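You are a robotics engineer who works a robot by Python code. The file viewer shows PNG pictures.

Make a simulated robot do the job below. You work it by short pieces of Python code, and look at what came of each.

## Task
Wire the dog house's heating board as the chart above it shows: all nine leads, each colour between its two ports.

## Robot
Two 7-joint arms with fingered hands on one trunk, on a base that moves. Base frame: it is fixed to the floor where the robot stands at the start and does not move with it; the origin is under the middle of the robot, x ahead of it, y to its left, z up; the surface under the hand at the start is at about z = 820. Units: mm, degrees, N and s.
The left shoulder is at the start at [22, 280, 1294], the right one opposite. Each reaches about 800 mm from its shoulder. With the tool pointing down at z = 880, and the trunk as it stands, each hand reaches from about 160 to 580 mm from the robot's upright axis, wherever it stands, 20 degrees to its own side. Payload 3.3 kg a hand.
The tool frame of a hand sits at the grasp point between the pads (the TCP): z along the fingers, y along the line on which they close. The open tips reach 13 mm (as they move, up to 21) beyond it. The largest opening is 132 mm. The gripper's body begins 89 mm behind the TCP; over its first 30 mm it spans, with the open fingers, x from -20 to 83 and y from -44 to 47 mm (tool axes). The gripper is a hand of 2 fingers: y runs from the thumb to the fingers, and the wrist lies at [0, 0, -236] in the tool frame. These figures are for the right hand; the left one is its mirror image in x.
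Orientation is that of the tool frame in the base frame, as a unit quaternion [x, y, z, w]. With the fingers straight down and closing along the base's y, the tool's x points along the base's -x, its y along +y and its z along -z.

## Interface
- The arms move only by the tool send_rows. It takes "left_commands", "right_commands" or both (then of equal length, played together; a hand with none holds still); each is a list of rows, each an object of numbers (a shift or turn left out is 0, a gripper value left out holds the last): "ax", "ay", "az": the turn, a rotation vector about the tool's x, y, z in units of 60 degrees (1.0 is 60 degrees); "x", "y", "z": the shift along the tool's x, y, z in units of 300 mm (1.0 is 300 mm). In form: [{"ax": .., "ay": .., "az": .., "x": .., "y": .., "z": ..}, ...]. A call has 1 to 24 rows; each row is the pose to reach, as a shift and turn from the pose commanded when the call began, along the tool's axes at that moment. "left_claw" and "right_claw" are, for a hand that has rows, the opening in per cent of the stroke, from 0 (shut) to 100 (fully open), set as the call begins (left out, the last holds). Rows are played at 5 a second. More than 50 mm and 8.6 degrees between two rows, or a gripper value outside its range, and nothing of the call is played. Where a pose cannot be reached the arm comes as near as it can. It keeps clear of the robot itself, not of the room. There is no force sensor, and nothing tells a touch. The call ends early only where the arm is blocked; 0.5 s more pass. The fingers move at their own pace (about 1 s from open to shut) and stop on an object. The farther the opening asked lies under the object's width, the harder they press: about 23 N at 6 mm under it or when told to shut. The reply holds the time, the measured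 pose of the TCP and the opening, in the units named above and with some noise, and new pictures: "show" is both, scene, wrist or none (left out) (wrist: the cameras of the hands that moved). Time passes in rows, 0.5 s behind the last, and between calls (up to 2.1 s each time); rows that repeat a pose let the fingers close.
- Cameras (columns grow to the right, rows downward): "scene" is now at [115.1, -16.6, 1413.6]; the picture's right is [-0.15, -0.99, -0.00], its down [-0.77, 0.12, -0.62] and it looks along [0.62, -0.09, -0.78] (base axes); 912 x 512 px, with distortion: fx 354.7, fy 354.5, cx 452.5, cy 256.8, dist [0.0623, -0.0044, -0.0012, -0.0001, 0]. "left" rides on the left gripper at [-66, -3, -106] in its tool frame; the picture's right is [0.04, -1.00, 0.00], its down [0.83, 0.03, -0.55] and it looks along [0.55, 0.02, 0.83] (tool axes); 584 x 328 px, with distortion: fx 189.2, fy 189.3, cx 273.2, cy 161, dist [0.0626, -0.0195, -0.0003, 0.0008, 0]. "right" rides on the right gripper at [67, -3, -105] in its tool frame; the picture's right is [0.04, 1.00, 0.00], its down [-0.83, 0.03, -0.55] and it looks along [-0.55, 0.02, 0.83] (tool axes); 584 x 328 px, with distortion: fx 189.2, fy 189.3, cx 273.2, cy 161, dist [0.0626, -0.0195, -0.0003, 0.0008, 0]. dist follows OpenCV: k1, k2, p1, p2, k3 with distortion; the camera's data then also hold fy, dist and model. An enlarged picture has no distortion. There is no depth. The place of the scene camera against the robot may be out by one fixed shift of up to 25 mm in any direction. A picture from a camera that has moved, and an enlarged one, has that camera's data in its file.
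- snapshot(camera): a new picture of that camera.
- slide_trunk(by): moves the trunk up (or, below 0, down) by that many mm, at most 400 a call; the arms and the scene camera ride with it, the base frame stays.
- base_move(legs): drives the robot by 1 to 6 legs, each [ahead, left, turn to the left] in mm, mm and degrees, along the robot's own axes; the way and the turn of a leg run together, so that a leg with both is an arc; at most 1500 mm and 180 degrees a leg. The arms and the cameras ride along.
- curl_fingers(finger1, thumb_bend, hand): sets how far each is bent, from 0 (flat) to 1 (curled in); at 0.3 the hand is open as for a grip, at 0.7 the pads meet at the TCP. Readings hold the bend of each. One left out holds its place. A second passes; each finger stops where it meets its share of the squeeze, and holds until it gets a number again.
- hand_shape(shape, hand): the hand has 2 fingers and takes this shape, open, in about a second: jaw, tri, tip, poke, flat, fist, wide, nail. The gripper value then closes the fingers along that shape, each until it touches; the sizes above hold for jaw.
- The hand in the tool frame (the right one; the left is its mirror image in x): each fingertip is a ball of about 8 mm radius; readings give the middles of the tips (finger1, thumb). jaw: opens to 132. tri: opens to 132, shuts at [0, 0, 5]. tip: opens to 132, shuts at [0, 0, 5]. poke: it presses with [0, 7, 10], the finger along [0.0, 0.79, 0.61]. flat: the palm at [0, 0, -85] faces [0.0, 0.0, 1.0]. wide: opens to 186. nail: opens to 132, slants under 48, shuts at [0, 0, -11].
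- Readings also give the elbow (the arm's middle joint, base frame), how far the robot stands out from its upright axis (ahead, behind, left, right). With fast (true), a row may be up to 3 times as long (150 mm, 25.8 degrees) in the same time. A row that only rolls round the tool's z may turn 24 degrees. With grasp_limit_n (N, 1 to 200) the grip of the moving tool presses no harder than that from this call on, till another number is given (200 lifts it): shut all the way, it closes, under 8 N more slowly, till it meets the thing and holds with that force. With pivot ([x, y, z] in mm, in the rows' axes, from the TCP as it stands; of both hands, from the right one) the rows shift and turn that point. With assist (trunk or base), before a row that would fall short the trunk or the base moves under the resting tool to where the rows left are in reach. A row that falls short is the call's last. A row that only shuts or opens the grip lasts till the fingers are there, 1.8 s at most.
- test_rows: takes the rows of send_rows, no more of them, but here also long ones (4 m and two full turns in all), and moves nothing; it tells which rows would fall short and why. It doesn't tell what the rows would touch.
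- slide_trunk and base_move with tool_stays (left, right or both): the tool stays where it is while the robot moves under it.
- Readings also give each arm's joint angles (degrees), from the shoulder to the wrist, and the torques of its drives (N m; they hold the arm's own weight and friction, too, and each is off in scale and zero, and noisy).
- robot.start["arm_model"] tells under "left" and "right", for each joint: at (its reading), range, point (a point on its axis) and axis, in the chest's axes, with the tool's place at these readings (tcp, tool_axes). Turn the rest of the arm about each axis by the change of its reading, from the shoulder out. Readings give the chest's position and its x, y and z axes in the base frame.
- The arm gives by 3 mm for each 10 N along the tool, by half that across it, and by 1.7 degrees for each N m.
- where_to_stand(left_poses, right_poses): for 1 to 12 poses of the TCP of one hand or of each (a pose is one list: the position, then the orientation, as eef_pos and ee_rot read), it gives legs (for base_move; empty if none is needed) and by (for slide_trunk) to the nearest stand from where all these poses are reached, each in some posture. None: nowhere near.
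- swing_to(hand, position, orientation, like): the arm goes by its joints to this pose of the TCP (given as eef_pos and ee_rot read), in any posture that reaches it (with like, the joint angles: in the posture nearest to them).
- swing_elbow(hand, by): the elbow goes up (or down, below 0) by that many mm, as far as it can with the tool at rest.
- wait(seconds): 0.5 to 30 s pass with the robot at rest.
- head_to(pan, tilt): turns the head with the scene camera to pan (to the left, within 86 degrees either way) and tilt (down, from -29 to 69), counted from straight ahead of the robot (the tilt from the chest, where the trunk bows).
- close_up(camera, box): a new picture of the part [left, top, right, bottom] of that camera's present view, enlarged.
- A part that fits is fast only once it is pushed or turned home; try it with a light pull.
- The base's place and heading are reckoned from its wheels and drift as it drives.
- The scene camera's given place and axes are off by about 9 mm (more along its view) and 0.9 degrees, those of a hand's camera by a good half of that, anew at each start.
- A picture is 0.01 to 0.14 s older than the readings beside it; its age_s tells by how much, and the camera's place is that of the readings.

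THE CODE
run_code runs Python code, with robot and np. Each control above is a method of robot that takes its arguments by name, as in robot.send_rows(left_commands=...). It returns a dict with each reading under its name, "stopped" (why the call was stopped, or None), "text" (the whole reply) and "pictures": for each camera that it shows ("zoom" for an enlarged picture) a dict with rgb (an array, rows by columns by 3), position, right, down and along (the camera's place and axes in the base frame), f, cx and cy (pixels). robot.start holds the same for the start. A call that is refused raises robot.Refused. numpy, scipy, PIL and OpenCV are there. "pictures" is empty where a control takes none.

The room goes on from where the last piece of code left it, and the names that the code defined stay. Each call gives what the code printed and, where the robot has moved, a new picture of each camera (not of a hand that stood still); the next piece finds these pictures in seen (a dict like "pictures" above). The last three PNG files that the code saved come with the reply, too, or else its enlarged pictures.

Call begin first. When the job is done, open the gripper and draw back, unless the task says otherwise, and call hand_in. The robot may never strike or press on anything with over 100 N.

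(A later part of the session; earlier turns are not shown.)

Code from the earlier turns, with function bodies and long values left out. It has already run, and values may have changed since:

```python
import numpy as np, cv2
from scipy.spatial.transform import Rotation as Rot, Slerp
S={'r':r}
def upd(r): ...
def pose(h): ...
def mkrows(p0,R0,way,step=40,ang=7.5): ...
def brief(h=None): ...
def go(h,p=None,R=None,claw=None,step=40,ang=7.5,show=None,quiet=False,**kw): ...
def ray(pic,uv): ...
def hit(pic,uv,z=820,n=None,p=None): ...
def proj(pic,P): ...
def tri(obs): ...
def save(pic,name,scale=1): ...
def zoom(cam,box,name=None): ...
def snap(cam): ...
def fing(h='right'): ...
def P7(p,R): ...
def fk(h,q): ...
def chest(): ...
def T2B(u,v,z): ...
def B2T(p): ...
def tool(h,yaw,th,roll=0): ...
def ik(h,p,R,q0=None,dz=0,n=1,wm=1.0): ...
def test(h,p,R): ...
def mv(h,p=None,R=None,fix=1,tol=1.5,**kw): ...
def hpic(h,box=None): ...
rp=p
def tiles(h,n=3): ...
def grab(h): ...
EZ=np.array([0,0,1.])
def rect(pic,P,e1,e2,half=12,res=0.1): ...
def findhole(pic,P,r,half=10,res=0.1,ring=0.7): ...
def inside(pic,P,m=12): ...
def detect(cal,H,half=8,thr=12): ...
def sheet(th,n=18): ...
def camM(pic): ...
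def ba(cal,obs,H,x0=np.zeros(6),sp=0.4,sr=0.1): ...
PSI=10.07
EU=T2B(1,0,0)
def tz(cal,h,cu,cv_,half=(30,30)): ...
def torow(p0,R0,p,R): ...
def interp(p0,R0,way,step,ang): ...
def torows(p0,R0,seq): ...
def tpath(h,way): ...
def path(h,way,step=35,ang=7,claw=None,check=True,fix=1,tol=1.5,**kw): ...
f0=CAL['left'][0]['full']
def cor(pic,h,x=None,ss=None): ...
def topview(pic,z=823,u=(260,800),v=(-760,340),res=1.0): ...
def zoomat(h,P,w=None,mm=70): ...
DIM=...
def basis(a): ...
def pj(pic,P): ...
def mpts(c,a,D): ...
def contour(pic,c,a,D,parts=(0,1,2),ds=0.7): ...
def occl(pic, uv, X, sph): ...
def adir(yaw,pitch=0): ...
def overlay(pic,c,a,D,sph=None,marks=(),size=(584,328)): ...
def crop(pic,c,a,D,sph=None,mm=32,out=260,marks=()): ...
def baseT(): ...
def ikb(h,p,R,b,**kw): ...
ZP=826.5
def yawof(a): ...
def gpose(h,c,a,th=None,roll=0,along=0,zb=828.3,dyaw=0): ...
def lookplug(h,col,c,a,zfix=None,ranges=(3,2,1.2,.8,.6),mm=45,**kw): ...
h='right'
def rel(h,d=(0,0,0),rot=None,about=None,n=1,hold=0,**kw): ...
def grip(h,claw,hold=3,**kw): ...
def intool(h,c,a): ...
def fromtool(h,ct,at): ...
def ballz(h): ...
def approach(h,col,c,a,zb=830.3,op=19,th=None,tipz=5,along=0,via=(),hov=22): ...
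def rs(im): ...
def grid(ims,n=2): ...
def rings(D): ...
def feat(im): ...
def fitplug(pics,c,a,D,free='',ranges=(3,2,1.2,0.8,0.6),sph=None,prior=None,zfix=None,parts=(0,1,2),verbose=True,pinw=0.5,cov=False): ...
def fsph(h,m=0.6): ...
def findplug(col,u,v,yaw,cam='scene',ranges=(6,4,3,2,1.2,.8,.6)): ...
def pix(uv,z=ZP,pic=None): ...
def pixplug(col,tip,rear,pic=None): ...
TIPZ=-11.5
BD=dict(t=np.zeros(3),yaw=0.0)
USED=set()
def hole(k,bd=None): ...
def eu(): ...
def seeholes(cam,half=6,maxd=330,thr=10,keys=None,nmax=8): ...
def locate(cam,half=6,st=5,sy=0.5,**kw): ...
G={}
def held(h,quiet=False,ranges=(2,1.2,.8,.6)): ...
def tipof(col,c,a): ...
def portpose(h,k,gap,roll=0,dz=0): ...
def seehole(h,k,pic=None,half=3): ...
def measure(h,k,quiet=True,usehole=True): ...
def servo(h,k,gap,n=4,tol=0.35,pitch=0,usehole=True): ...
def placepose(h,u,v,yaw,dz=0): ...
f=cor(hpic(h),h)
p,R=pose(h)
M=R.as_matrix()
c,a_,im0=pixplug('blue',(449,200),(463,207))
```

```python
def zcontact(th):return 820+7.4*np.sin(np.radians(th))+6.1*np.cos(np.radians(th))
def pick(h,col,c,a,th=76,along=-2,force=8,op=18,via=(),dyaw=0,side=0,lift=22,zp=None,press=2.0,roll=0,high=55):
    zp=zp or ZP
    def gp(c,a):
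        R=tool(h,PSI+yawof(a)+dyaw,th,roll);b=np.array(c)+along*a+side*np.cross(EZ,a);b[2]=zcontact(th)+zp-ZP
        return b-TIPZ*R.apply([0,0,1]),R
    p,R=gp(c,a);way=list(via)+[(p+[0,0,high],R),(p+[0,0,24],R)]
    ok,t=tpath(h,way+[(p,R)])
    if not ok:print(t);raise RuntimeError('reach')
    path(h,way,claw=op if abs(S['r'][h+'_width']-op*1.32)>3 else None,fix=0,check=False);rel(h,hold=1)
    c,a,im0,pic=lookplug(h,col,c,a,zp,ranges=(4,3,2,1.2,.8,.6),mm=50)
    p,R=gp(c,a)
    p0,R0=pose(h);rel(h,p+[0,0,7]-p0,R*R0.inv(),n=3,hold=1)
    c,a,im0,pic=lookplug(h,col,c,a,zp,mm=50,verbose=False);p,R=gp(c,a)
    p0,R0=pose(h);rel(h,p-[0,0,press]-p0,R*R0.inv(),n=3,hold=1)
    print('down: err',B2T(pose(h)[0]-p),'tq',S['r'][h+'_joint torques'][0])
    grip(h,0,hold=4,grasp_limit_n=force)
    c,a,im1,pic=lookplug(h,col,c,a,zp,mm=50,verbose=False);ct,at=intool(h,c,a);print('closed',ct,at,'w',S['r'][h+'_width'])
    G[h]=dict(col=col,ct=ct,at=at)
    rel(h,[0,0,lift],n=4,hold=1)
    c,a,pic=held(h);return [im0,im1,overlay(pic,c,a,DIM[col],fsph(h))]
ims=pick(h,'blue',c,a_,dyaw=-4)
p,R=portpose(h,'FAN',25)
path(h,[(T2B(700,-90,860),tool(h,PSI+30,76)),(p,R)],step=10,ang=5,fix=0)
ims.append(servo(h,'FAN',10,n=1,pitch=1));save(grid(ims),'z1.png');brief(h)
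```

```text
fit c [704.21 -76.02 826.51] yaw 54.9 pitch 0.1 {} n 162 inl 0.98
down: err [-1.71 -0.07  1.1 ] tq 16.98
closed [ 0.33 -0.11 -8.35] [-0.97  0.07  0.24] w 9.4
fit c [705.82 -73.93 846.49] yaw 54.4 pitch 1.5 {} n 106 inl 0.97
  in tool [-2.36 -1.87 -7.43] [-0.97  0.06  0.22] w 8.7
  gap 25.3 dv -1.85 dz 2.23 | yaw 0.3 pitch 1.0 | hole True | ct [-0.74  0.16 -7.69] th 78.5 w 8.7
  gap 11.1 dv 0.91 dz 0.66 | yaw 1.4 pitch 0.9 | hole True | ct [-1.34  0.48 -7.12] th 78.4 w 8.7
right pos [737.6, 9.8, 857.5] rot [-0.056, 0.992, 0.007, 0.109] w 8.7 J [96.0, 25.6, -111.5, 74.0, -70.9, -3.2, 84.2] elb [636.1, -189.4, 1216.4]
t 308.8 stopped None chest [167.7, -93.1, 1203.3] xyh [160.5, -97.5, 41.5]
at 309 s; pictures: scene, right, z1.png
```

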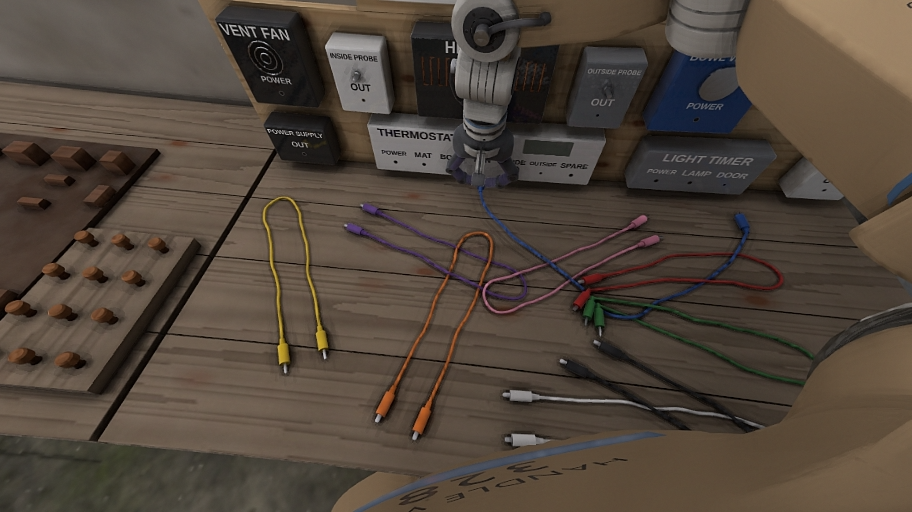

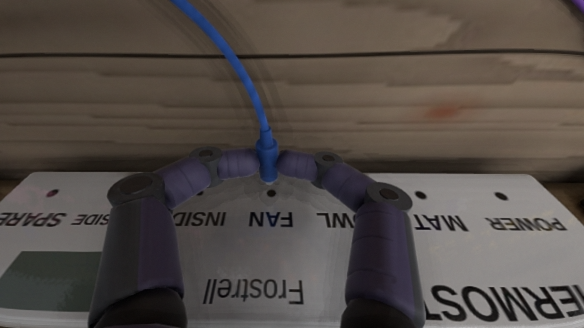

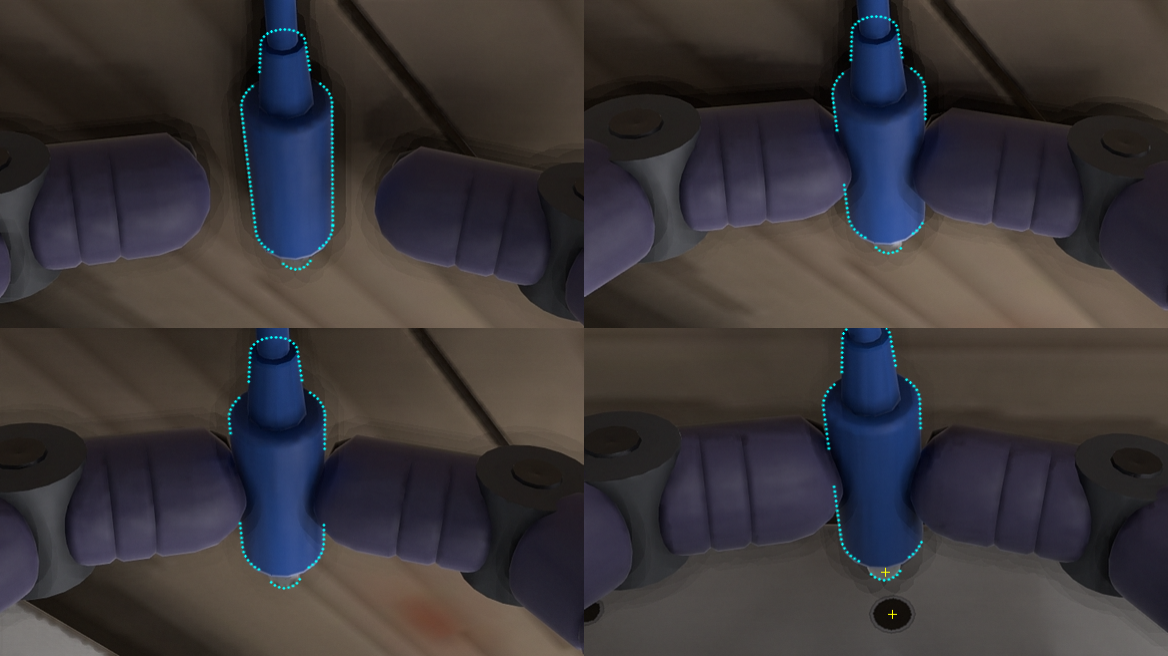

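```python
im1=servo(h,'FAN',6,n=3,pitch=1,tol=.4)
im2=servo(h,'FAN',2,n=3,pitch=1,tol=.3,usehole=False)
save(grid([im1,im2]),'z1.png');print(S['r'][h+'_joint torques'])
```

```text
gap 11.1 dv 0.95 dz 0.61 | yaw 1.4 pitch 0.9 | hole True | ct [-1.34  0.47 -7.13] th 78.4 w 8.7
  gap 6.0 dv -0.99 dz -0.22 | yaw 0.6 pitch 1.6 | hole True | ct [-1.15 -0.25 -6.6 ] th 79.1 w 8.7
  gap 5.9 dv 0.02 dz -0.49 | yaw 0.4 pitch 1.6 | hole True | ct [-2.47 -0.9  -7.63] th 79.7 w 8.6
  gap 6.1 dv -0.02 dz -0.79 | yaw 0.5 pitch 3.2 | hole True | ct [-2.43 -0.99 -7.61] th 81.2 w 8.6
  gap 6.0 dv -0.09 dz -1.25 | yaw 0.9 pitch 5.2 | hole False | ct [-2.49 -1.05 -7.25] th 83.2 w 8.6
  gap 0.8 dv -1.00 dz -0.95 | yaw 0.8 pitch 3.0 | hole False | ct [-1.09  0.21 -7.  ] th 85.4 w 8.8
  gap 3.0 dv 1.04 dz -0.31 | yaw -0.5 pitch 5.3 | hole False | ct [-0.63  0.98 -6.39] th 89.8 w 8.7
  gap 4.3 dv -0.14 dz -1.60 | yaw -0.3 pitch 4.7 | hole False | ct [-1.65  0.04 -5.8 ] th 93.3 w 8.5
[24.17, 1.53, 2.41, -6.58, 1.52, -0.56, 0.06]
at 315 s; pictures: scene, right, z1.png
```

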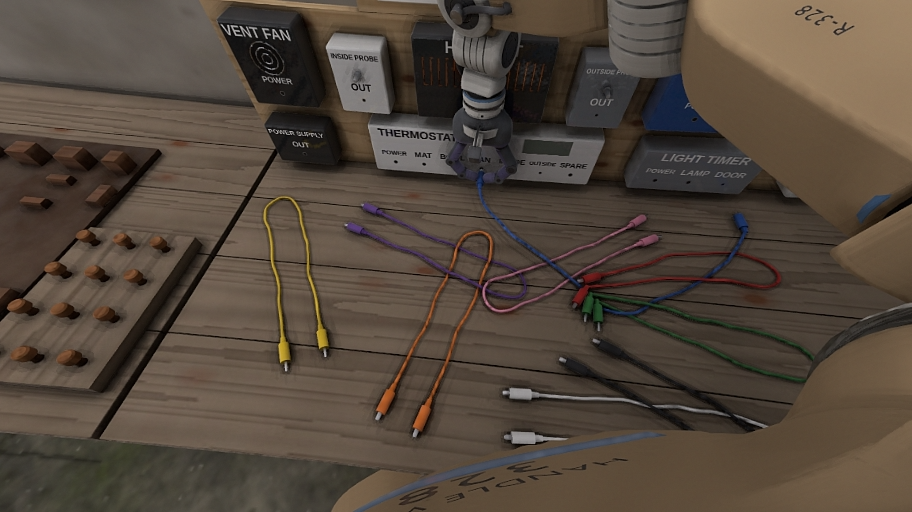

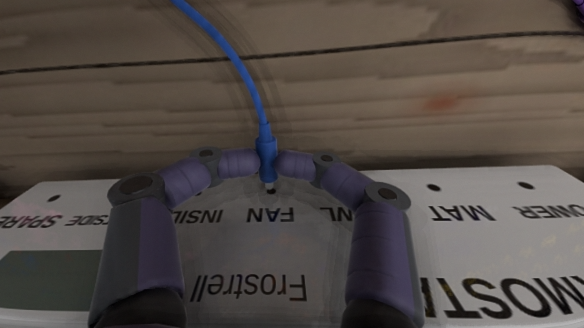

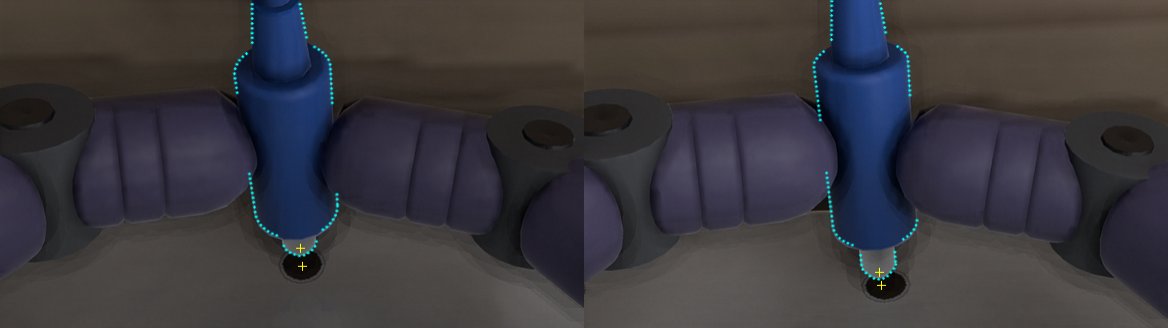

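```python
p,R=pose(h);path(h,[(p-35*EU,tool(h,PSI,80))],step=10,ang=3,fix=0);print(S['r'][h+'_joint torques']);brief(h)
c,a_,pic=held(h);locate(h)
p,R=placepose(h,690,-95,35,dz=2.5)
path(h,[(p+[0,0,20],R),(p,R)],step=15,ang=5);brief(h)
grip(h,18);rel(h,[0,0,30],n=2,hold=1)
save(hpic(h),'z1.png',2)
```

```text
[18.79, -0.46, 3.87, -0.99, 0.01, -0.2, 0.05]
right pos [711.5, 6.3, 860.7] rot [-0.088, 0.992, 0.008, 0.086] w 8.2 J [99.6, 27.0, -113.7, 82.0, -70.3, -0.1, 86.4] elb [640.1, -196.5, 1222.5]
t 316.9 stopped None chest [166.3, -92.9, 1195.6] xyh [160.5, -97.5, 41.5]
fit c [ 701.26 -118.28  864.61] yaw 3.7 pitch 14.3 {} n 103 inl 0.91
  in tool [-0.3  -0.08 -3.92] [-1.    0.06 -0.08] w 8.2
board [-1.79 -4.09 -0.48] yaw -0.41 {'FAN': 0.07, 'INSIDE': 0.09, 'BOWL': 0.07, 'SPARE': 0.06, 'TPOWER': 0.05}
right pos [694.8, 26.0, 824.7] rot [-0.354, 0.934, -0.015, -0.033] w 8.2 J [94.9, 12.8, -123.9, 53.5, -67.5, 24.4, 43.4] elb [609.0, -134.0, 1198.4]
t 319.8 stopped None chest [166.2, -92.8, 1195.6] xyh [160.5, -97.5, 41.5]
at 323 s; pictures: scene, right, z1.png
```

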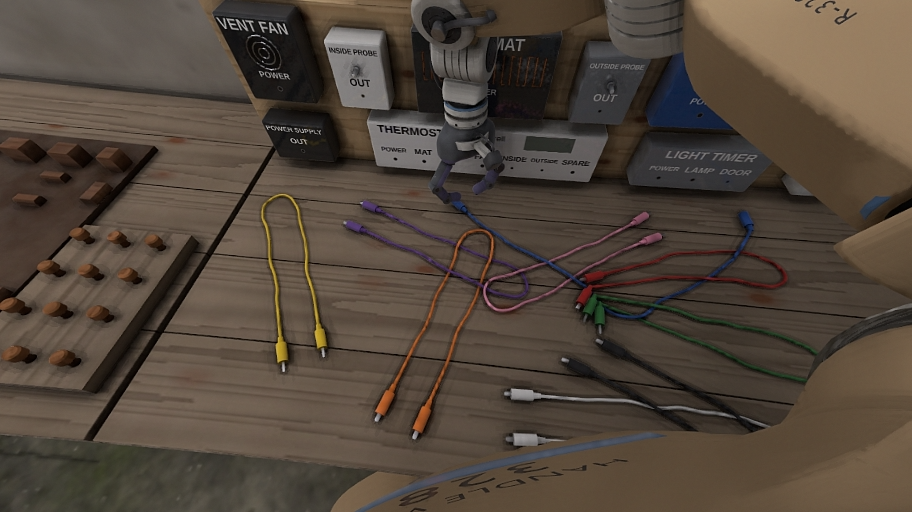

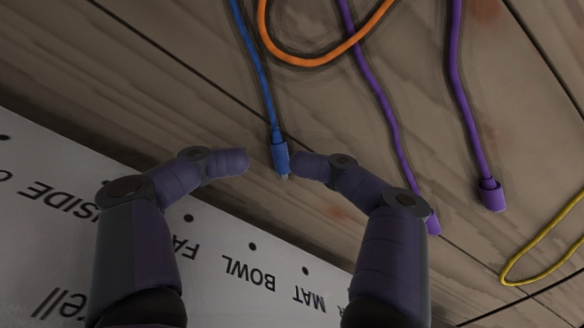

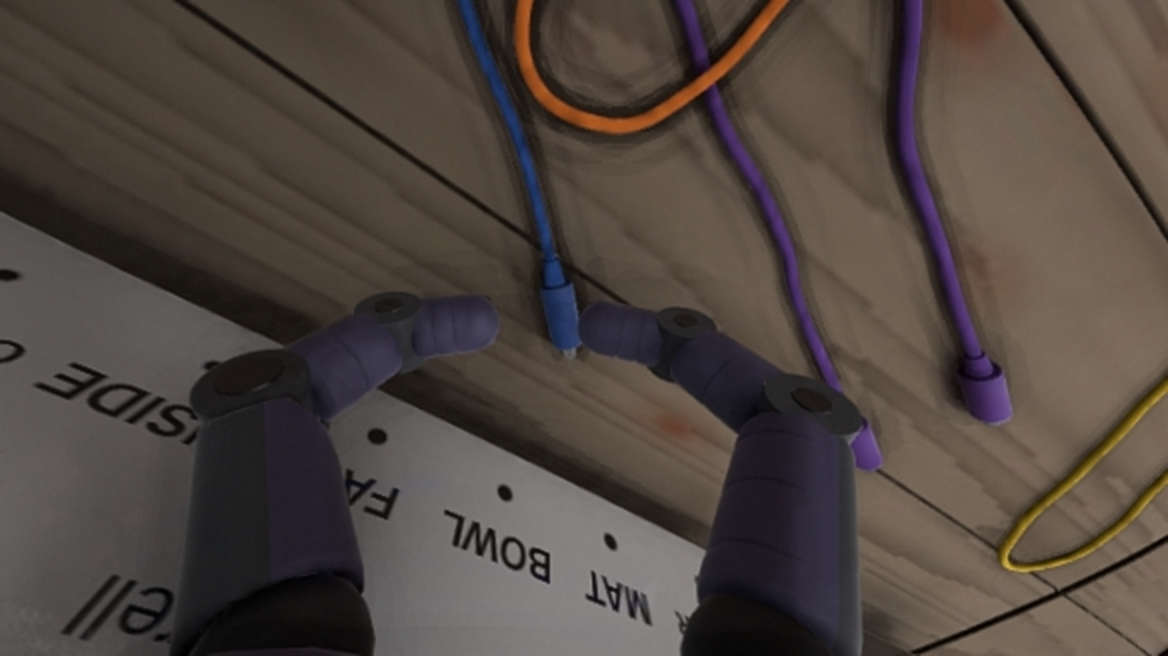

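```python
def camplug(h,col,tip,rear,pic):
    f=cor(pic,h);A,B=B2T(hit(f,tip,ZP)),B2T(hit(f,rear,ZP));d=A-B;m=(A+B)/2;return findplug(col,m[0],m[1],np.degrees(np.arctan2(d[1],d[0])),cam=h)
c,a_,im0=camplug(h,'blue',(566/2,340/2),(557/2,290/2),seen[h])
def pivot(h,yaw,th1,th0=90,press=0.5,n=8):
    p0,R0=pose(h);b=p0+TIPZ*R0.apply([0,0,1]);seq=[]
    for th in np.linspace(th0,th1,n+1)[1:]:
        R=tool(h,PSI+yaw,th);bb=b-adir(yaw)*np.radians(th0-th)*4;bb[2]=zcontact(th)-press;seq.append((bb-TIPZ*R.apply([0,0,1]),R))
    seq+=[seq[-1]]
    return upd(robot.send_rows(**{h+'_commands':torows(p0,R0,seq)}))
ims=pick(h,'blue',c,a_,th=90,along=0,force=5,lift=3.5,press=3)
yaw=yawof(-pose(h)[1].apply([1,0,0]))
r=pivot(h,yaw,56);print(ballz(h),r[h+'_joint torques']);fing()
c,a_=fromtool(h,G[h]['ct'],G[h]['at']);G[h]['at']=pose(h)[1].inv().apply(adir(yawof(a_),14))
c,a_,pic=held(h,ranges=(4,3,2,1.2,.8,.6));ims.append(overlay(pic,c,a_,DIM['blue'],fsph(h)))
save(grid(ims),'z1.png');save(zoomat('scene',c,mm=30),'z2.png')
```

```text
fit c [700.07 -80.34 826.51] yaw 45.5 pitch -0.1 {} n 185 inl 0.88
fit c [699.29 -79.92 826.52] yaw 45.8 pitch 0.1 {} n 184 inl 0.95
down: err [-1.21 -0.45  0.7 ] tq 15.66
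closed [  0.78  -3.28 -11.51] [-1.    0.02  0.  ] w 11.7
fit c [700.98 -81.29 827.62] yaw 46.8 pitch -1.8 {} n 105 inl 0.93
  in tool [  0.7   -1.21 -10.02] [-1.    0.01  0.03] w 8.1
[np.float64(829.1), np.float64(830.0)] [14.28, -0.9, 3.94, 0.54, 0.57, 0.06, 0.08]
nail w 8.4 tips [[0.0, 9.8, -11.0], [0.4, -14.6, -12.2]] bend [0.74, 0.56]
fit c [700.17 -81.13 827.66] yaw 46.2 pitch 3.0 {} n 75 inl 0.96
  in tool [ 0.44 -2.27 -9.52] [-0.86  0.01  0.51] w 8.4
at 332 s; pictures: scene, right, z1.png, z2.png
```

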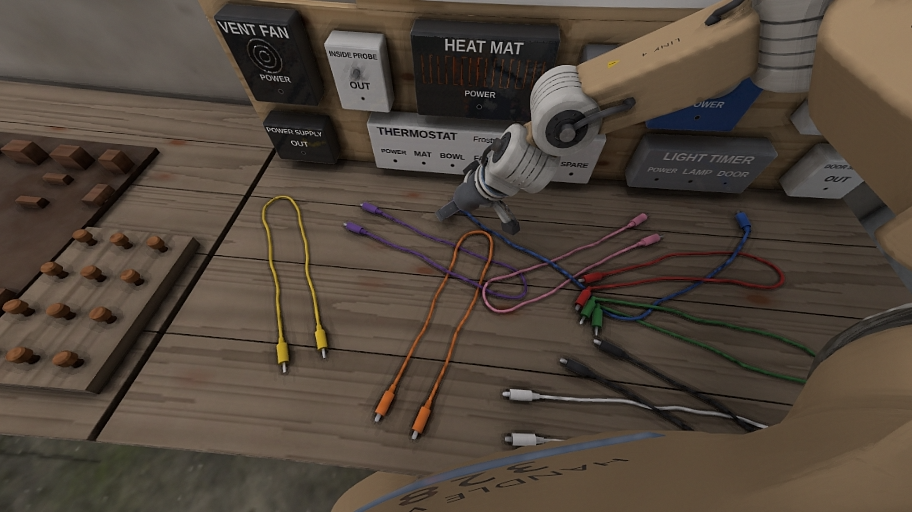

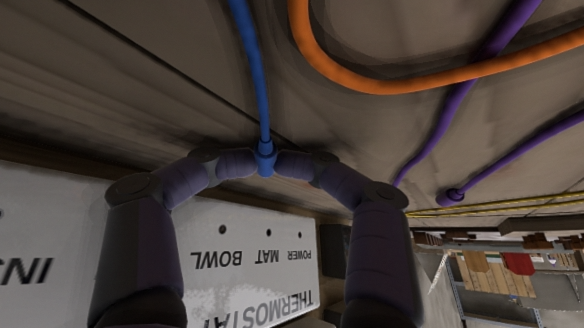

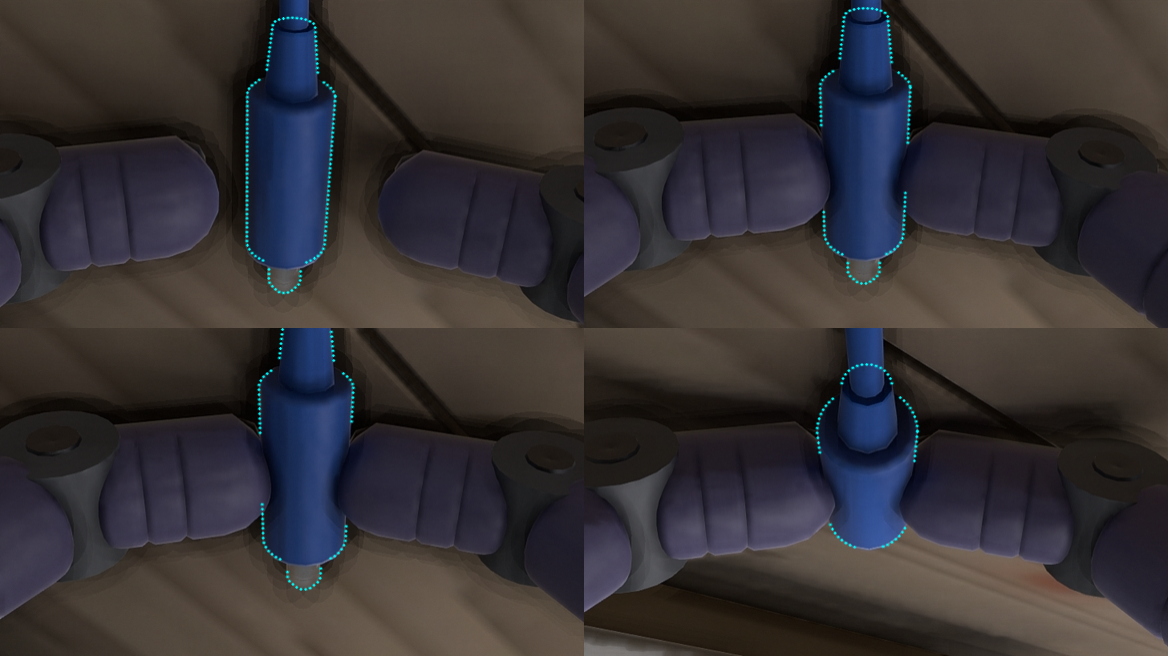

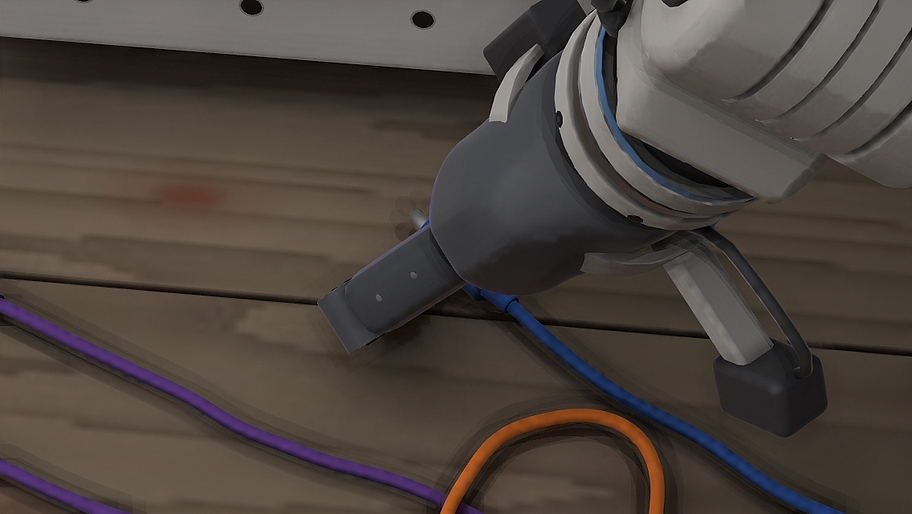

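```python
def thh(h):return np.degrees(np.arcsin(-pose(h)[1].apply([0,0,1])[2]))
def offs(h):
    g=G[h];d=g['ct']-np.array([0,0,TIPZ]);n=np.cross(g['at'],[0,1,0]);n*=np.sign(n[2]);return d@n,d@g['at']
def measure(h,k,quiet=True,usehole=True):
    g=G[h];c,a,pic=held(h,quiet=True);t=tipof(g['col'],c,a);P=hole(k);seen_=False
    if usehole:
        P2,z=seehole(h,k,pic)
        if P2 is not None:seen_=True;BD['t']=BD['t']+(P2-P);P=P2
    e=B2T(P-t)
    print('  gap %.1f dv %.2f dz %.2f | yaw %.1f pitch %.1f | hole %d | off %.1f ax %.1f th %.1f hand %.1f w %.1f | tq %s'%(e[0],e[1],e[2],yawof(a)-BD['yaw'],np.degrees(np.arcsin(a[2])),seen_,*offs(h),np.degrees(np.arccos(g['at'][2])),thh(h),S['r'][h+'_width'],S['r'][h+'_joint torques'][:6]))
    return c,a,t,P,pic
def servo(h,k,gap,n=4,tol=0.35,pitch=0,usehole=True,cap=79):
    for i in range(n+1):
        c,a,t,P,pic=measure(h,k,usehole=usehole);pt=max(pitch,np.degrees(np.arccos(G[h]['at'][2]))-cap)
        ad=adir(BD['yaw'],pt);d=P-gap*eu()-t;ax=np.cross(a,ad);dt=B2T(d)
        if i==n or (abs(dt[0])<1.2 and np.hypot(dt[1],dt[2])<tol and np.degrees(np.linalg.norm(ax))<1.5):break
        rot=Rot.from_rotvec(ax) if np.degrees(np.linalg.norm(ax))>1.0 else None
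        rel(h,d,rot,about=t,n=int(max(1,np.linalg.norm(d)/8,np.degrees(np.linalg.norm(ax))/2)),hold=1)
    return overlay(pic,c,a,DIM[G[h]['col']],fsph(h),marks=[P,t])
grip(h,0,hold=2,grasp_limit_n=7)
rel(h,[0,0,22],n=4,hold=1);c,a_,pic=held(h);print(offs(h));ims=[overlay(pic,c,a_,DIM['blue'],fsph(h))]
p,R=portpose(h,'FAN',25)
path(h,[(p,R)],step=10,ang=5,fix=0);rel(h,hold=1)
ims.append(servo(h,'FAN',14,n=2));locate(h,st=1.5,sy=.3);ims.append(servo(h,'FAN',14,n=0));save(grid(ims),'z1.png');brief(h)
```

```text
fit c [700.39 -81.09 847.11] yaw 46.6 pitch 10.3 {} n 80 inl 0.93
  in tool [ 2.03 -1.53 -8.97] [-0.92  0.02  0.4 ] w 7.3
(np.float64(3.134259572562946), np.float64(-0.8620750173616432))
  gap 25.5 dv 1.33 dz 0.37 | yaw -0.0 pitch 1.4 | hole 1 | off 3.1 ax -1.8 th 67.6 hand 66.3 w 7.3 | tq [17.76, -0.64, 4.03, -0.72, -0.11, -0.38]
  gap 11.3 dv 0.01 dz -0.21 | yaw 0.9 pitch 1.0 | hole 1 | off 2.7 ax 1.7 th 68.9 hand 67.9 w 7.3 | tq [18.79, -0.59, 4.22, -0.45, 0.07, -0.46]
  gap 15.7 dv 0.61 dz 0.04 | yaw -0.2 pitch 1.0 | hole 1 | off 3.9 ax -1.2 th 69.8 hand 68.8 w 7.3 | tq [17.68, -0.38, 4.09, -0.59, 0.03, -0.4]
board [-1.81 -4.28 -0.21] yaw -0.43 {'FAN': 0.05, 'MAT': 0.06, 'TPOWER': 0.05, 'SPARE': 0.05}
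  gap 15.3 dv 0.44 dz -0.24 | yaw -0.0 pitch 4.2 | hole 1 | off 4.9 ax -1.0 th 73.1 hand 68.8 w 7.3 | tq [17.68, -0.38, 4.09, -0.59, 0.03, -0.4]
right pos [736.8, 13.2, 857.6] rot [-0.068, 0.981, 0.015, 0.183] w 7.3 J [96.2, 26.7, -111.8, 84.7, -71.1, -15.3, 91.8] elb [640.5, -193.6, 1213.2]
t 339.4 stopped None chest [166.3, -94.4, 1200.0] xyh [160.5, -97.5, 41.5]
at 342 s; pictures: scene, right, z1.png
```

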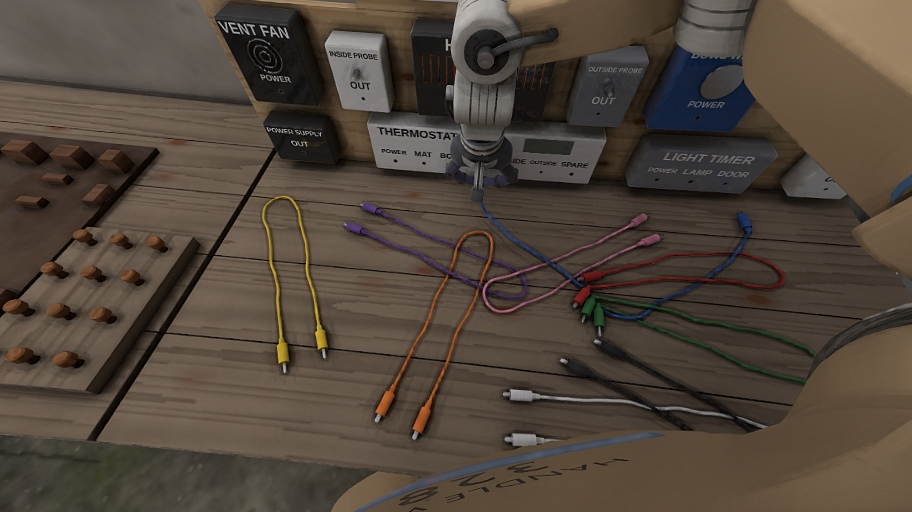

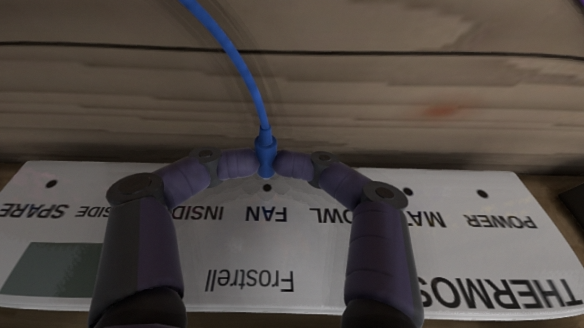

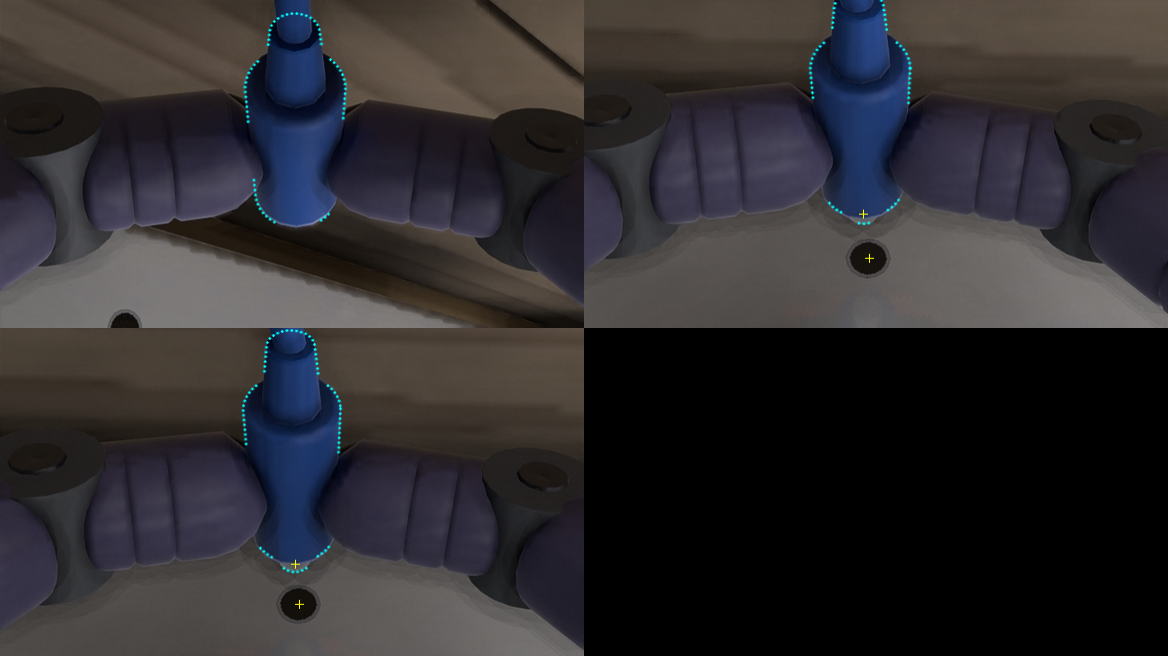

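```python
_f=hpic('right');_p,_R=pose('right');NOM={'right':(_R.inv().apply(_f['position']-_p),_R.as_matrix().T@camM(_f),_f)}
_f=hpic('left');_p,_R=pose('left');NOM['left']=(_R.inv().apply(_f['position']-_p),_R.as_matrix().T@camM(_f),_f)
def vcam(h):
    if h=='scene':return cor(hpic(h),h)
    p,R=pose(h);t,M,f=NOM[h];q=dict(f);q['position']=p+R.apply(t);q['right'],q['down'],q['along']=(R.as_matrix()@M).T;return cor(q,h)
def zoomat(h,P,w=None,mm=70):
    f=vcam(h);uv=proj(f,P);d=np.linalg.norm(P-f['position'])
    W,Hh=(912,512) if h=='scene' else (584,328)
    if w is None:w=max(mm/d*f['f']*1.8,W/6)
    w=min(w,W);hh=w*Hh/W;x=np.clip(uv[0]-w/2,0,W-w);y=np.clip(uv[1]-hh/2,0,Hh-hh)
    return cor(hpic(h,[x,y,x+w,y+hh]),h)
k='FAN'
ims=[servo(h,k,9,n=1)]
c,a_,t,P,pic=measure(h,k)
if thh(h)<80.5:
    p0,R0=pose(h);d=P-t
    seq=[(p0+d-eu()*g,R0) for g in (5,3,2,1,0,-1,-2,-3,-4,-4)]
    upd(robot.send_rows(right_commands=torows(p0,R0,seq)))
    c,a_,t,P,pic=measure(h,k,usehole=False);ims.append(overlay(pic,c,a_,DIM['blue'],fsph(h),marks=[P,t]))
save(grid(ims),'z1.png');print(S['r']['clock'])
```

```text
gap 15.3 dv 0.42 dz -0.42 | yaw 0.0 pitch 4.8 | hole 1 | off 4.9 ax -1.1 th 73.6 hand 68.8 w 7.3 | tq [17.68, -0.38, 4.09, -0.59, 0.03, -0.4]
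  gap 7.7 dv -0.62 dz -0.78 | yaw 1.0 pitch 4.5 | hole 1 | off 5.4 ax -0.3 th 78.0 hand 73.5 w 7.0 | tq [19.08, -1.13, 3.96, -1.36, 0.08, -0.33]
  gap 7.6 dv -0.80 dz -1.18 | yaw 1.1 pitch 7.2 | hole 1 | off 5.8 ax -0.4 th 80.8 hand 73.5 w 7.0 | tq [19.08, -1.13, 3.96, -1.36, 0.08, -0.33]
  gap -3.2 dv -1.33 dz -0.40 | yaw 0.3 pitch 8.4 | hole 0 | off 6.5 ax -1.5 th 81.9 hand 73.5 w 7.0 | tq [18.53, -1.11, 3.83, -1.41, 0.23, -0.27]
348.5
at 349 s; pictures: scene, right, z1.png
```

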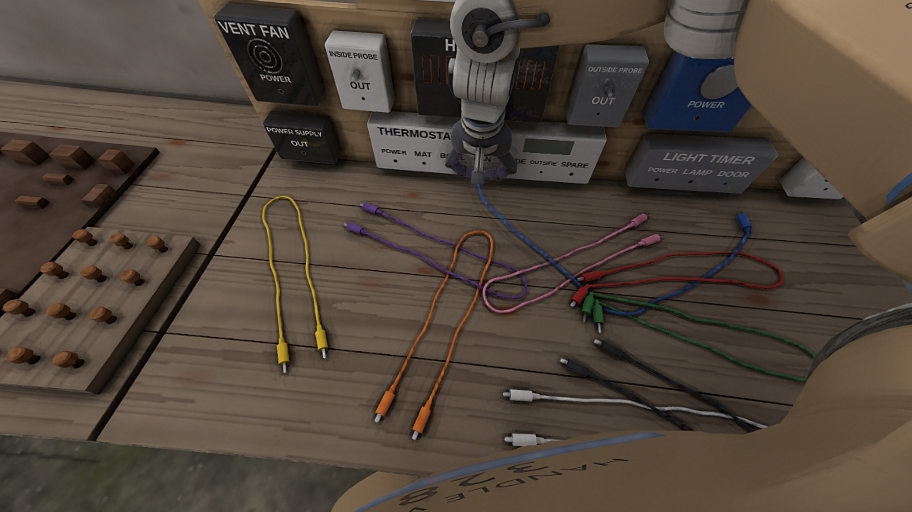

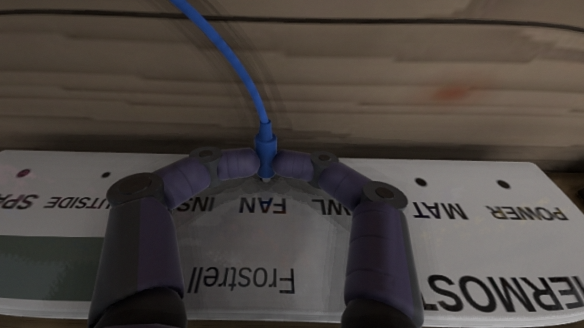

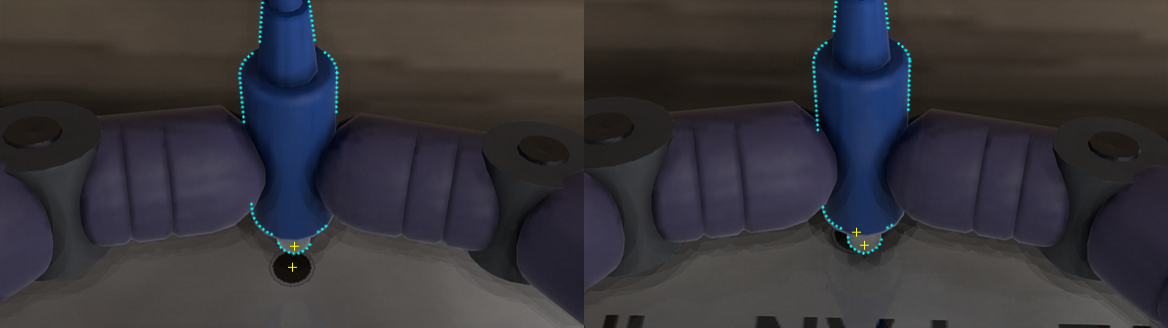

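```python
ims=[]
c,a_,t,P,pic=measure(h,k,usehole=False);ims.append(zoomat(h,P,mm=20)['rgb'])
ax=np.cross(a_,adir(BD['yaw'],np.degrees(np.arcsin(a_[2]))-5));d=P-t;d-=eu()*(d@eu())
rel(h,d,Rot.from_rotvec(ax),about=t,n=3,hold=1)
for i in range(4):
    c,a_,t,P,pic=measure(h,k,usehole=False);ims.append(overlay(pic,c,a_,DIM['blue'],fsph(h),marks=[P,t]))
    if (P-t)@eu()<-9:break
    rel(h,2.2*eu(),n=2,hold=1)
c,a_,t,P,pic=measure(h,k,usehole=False);ims.append(overlay(pic,c,a_,DIM['blue'],fsph(h),marks=[P,t]))
save(grid(ims),'z1.png')
```

```text
gap -3.2 dv -1.36 dz -0.36 | yaw 0.3 pitch 8.5 | hole 0 | off 6.6 ax -1.4 th 82.0 hand 73.5 w 7.0 | tq [18.53, -1.11, 3.83, -1.41, 0.23, -0.27]
  gap -2.7 dv 1.16 dz 1.99 | yaw 0.2 pitch 2.0 | hole 0 | off 7.5 ax -0.9 th 80.5 hand 78.5 w 6.5 | tq [18.77, 0.11, 3.26, -1.55, -0.3, -0.47]
  gap -5.1 dv -0.52 dz 2.42 | yaw 0.5 pitch 2.4 | hole 0 | off 7.4 ax 0.6 th 80.9 hand 78.5 w 6.5 | tq [19.53, -0.09, 3.0, -2.93, -0.2, -0.97]
  gap -5.3 dv 0.15 dz 4.23 | yaw -0.2 pitch 4.1 | hole 0 | off 10.5 ax -3.3 th 82.6 hand 78.5 w 6.9 | tq [19.85, 0.03, 2.92, -3.03, -0.21, -1.1]
  gap -4.8 dv -0.20 dz 2.55 | yaw -0.2 pitch 10.3 | hole 0 | off 10.7 ax -5.5 th 88.9 hand 78.5 w 6.9 | tq [19.7, -0.01, 2.78, -2.76, -0.41, -0.81]
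  gap -5.0 dv 0.46 dz 1.16 | yaw 0.7 pitch 13.3 | hole 0 | off 8.9 ax -8.2 th 91.8 hand 78.5 w 6.2 | tq [20.64, 0.31, 2.57, -3.58, -0.4, -1.24]
at 354 s; pictures: scene, right, z1.png
```

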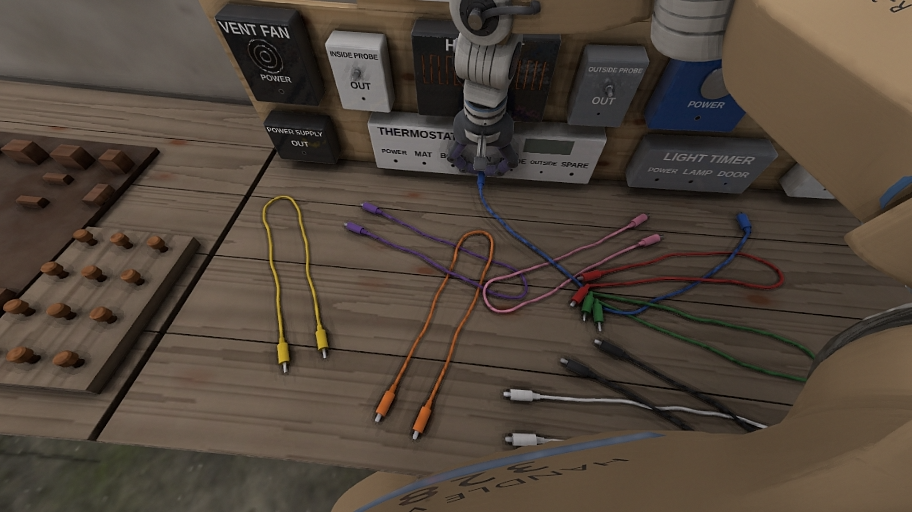

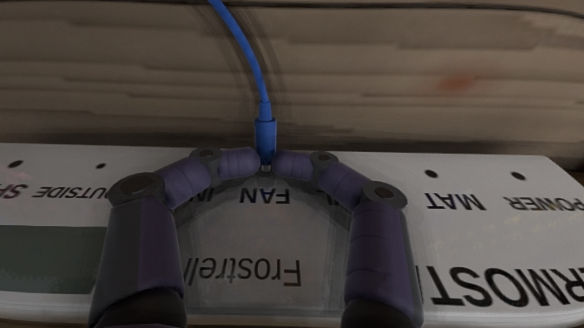

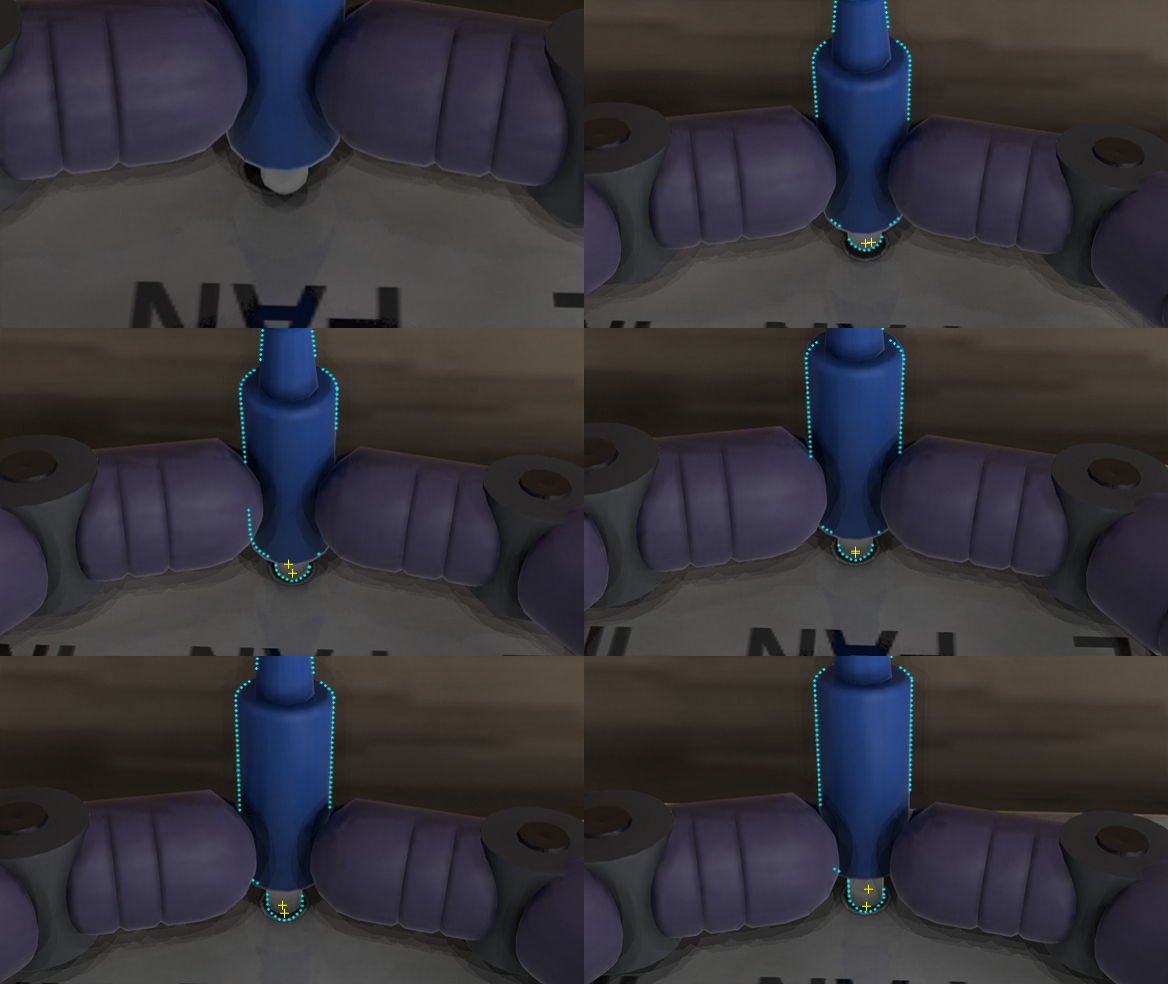

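```python
rel(h,-25*eu(),n=4,hold=1)
c,a_,pic=held(h,ranges=(4,3,2,1.2,.8,.6));im=overlay(pic,c,a_,DIM['blue'],fsph(h))
R=tool(h,PSI+40,88);p=T2B(688,-92,ZP+3)-R.apply(G[h]['ct'])
path(h,[(p+[0,0,20],R),(p,R)],step=15,ang=5);brief(h)
grip(h,18);rel(h,[0,0,40],n=3,hold=1)
f=hpic(h);save(f,'z1.png',2)
f0c=cor(f0,'left')
for nm,uv in dict(vent=(700,598),iprobe=(490,556),heat=(150,608),thermotop=(400,357),thermobot=(400,253)).items():print(nm,B2T(hit(f0c,np.array(uv)/2,n=EU,p=T2B(762.4,0,0))))
rc=cor(rp,'right')
for nm,uv in dict(warmer=(510,598),lamp=(90,592),oprobe=(685,558)).items():print(nm,B2T(hit(rc,np.array(uv)/2,n=EU,p=T2B(762.4,0,0))))
```

```text
fit c [ 707.64 -115.48  858.18] yaw 98.8 pitch 74.5 {} n 55 inl 0.73
  in tool [19.81 -0.12 -1.76] [-0.14  0.26 -0.95] w 0.1
right pos [706.6, 44.7, 828.1] rot [-0.422, 0.906, 0.008, 0.014] w 0.1 J [93.4, 15.3, -118.0, 55.8, -66.0, 15.7, 35.2] elb [619.6, -144.4, 1198.5]
t 358.4 stopped None chest [166.3, -94.0, 1200.0] xyh [160.5, -97.5, 41.5]
vent [ 762.4   201.21 1081.85]
iprobe [ 762.4    85.13 1061.77]
heat [ 762.4  -100.23 1080.65]
thermotop [762.4   12.81 937.56]
thermobot [762.4   -1.26 844.38]
warmer [ 762.4  -422.07 1084.21]
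lamp [ 762.4  -645.6  1083.89]
oprobe [ 762.4  -322.97 1063.13]
at 361 s; pictures: scene, right, z1.png
```

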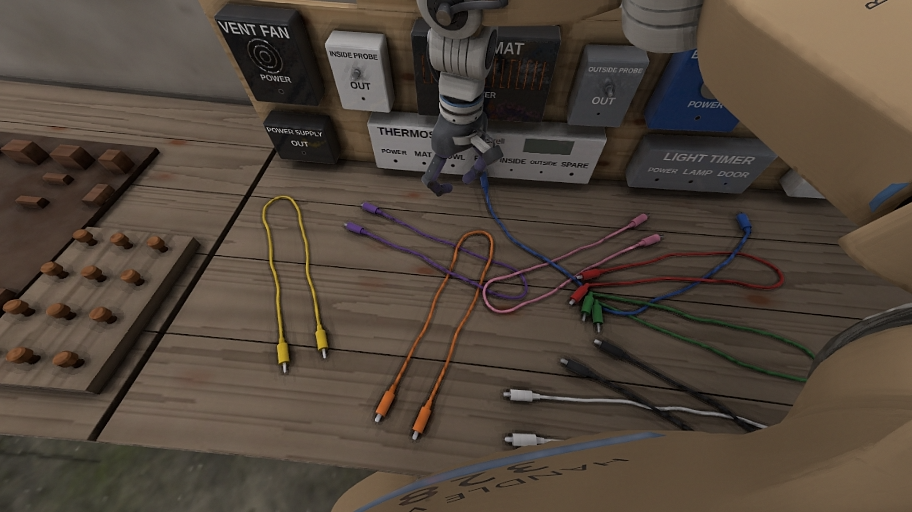

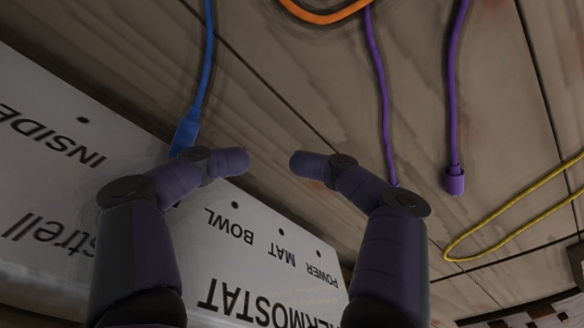

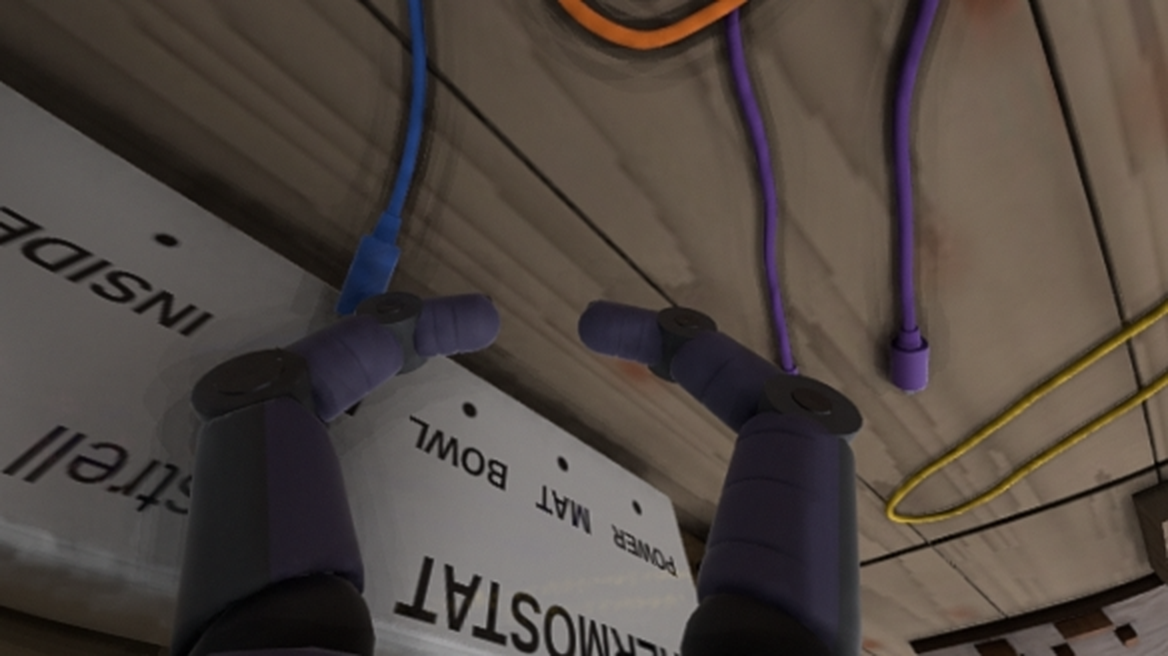

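```python
path(h,[(T2B(680,-150,900),tool(h,PSI+45,80))],step=15,ang=5);rel(h,hold=1)
USED.add('FAN');locate(h)
def inport(cam,col,k,d0=4,ranges=(4,3,2,1.2,.8,.6),mm=35,a0=None):
    a=eu() if a0 is None else a0;P=hole(k);c=P-a*(14+d0);p=zoomat(cam,c+5*a,mm=mm);sph=fsph('right')+fsph('left')
    def pr(cc,aa):
        q=cc+aa*((P-cc)@eu())/(aa@eu())-P;return q/0.25
    c,a,_=fitplug([p],c,a,DIM[col],sph=sph,ranges=ranges,prior=pr,parts=(0,2),verbose=False)
    g=(P-c-14*a)@eu();print(col,k,'body-face gap %.1f yaw %.1f pitch %.1f'%(g,yawof(a)-BD['yaw'],np.degrees(np.arcsin(a[2]))))
    return c,a,g,overlay(p,c,a,DIM[col],sph),p
c,a_,g,im,p=inport(h,'blue','FAN');save(grid([im,p['rgb']]),'z1.png')
c,a_,g,im,p=inport('scene','blue','FAN');save(p,'z2.png')
```

```text
board [-1.99 -3.26  0.11] yaw -0.51 {'OUTSIDE': 0.13, 'SPARE': 0.1, 'BOWL': 0.06, 'MAT': 0.02, 'TPOWER': 0.04}
blue FAN body-face gap 6.8 yaw 3.5 pitch -7.1
blue FAN body-face gap 16.4 yaw 2.2 pitch 0.8
at 363 s; pictures: scene, right, z1.png, z2.png
```

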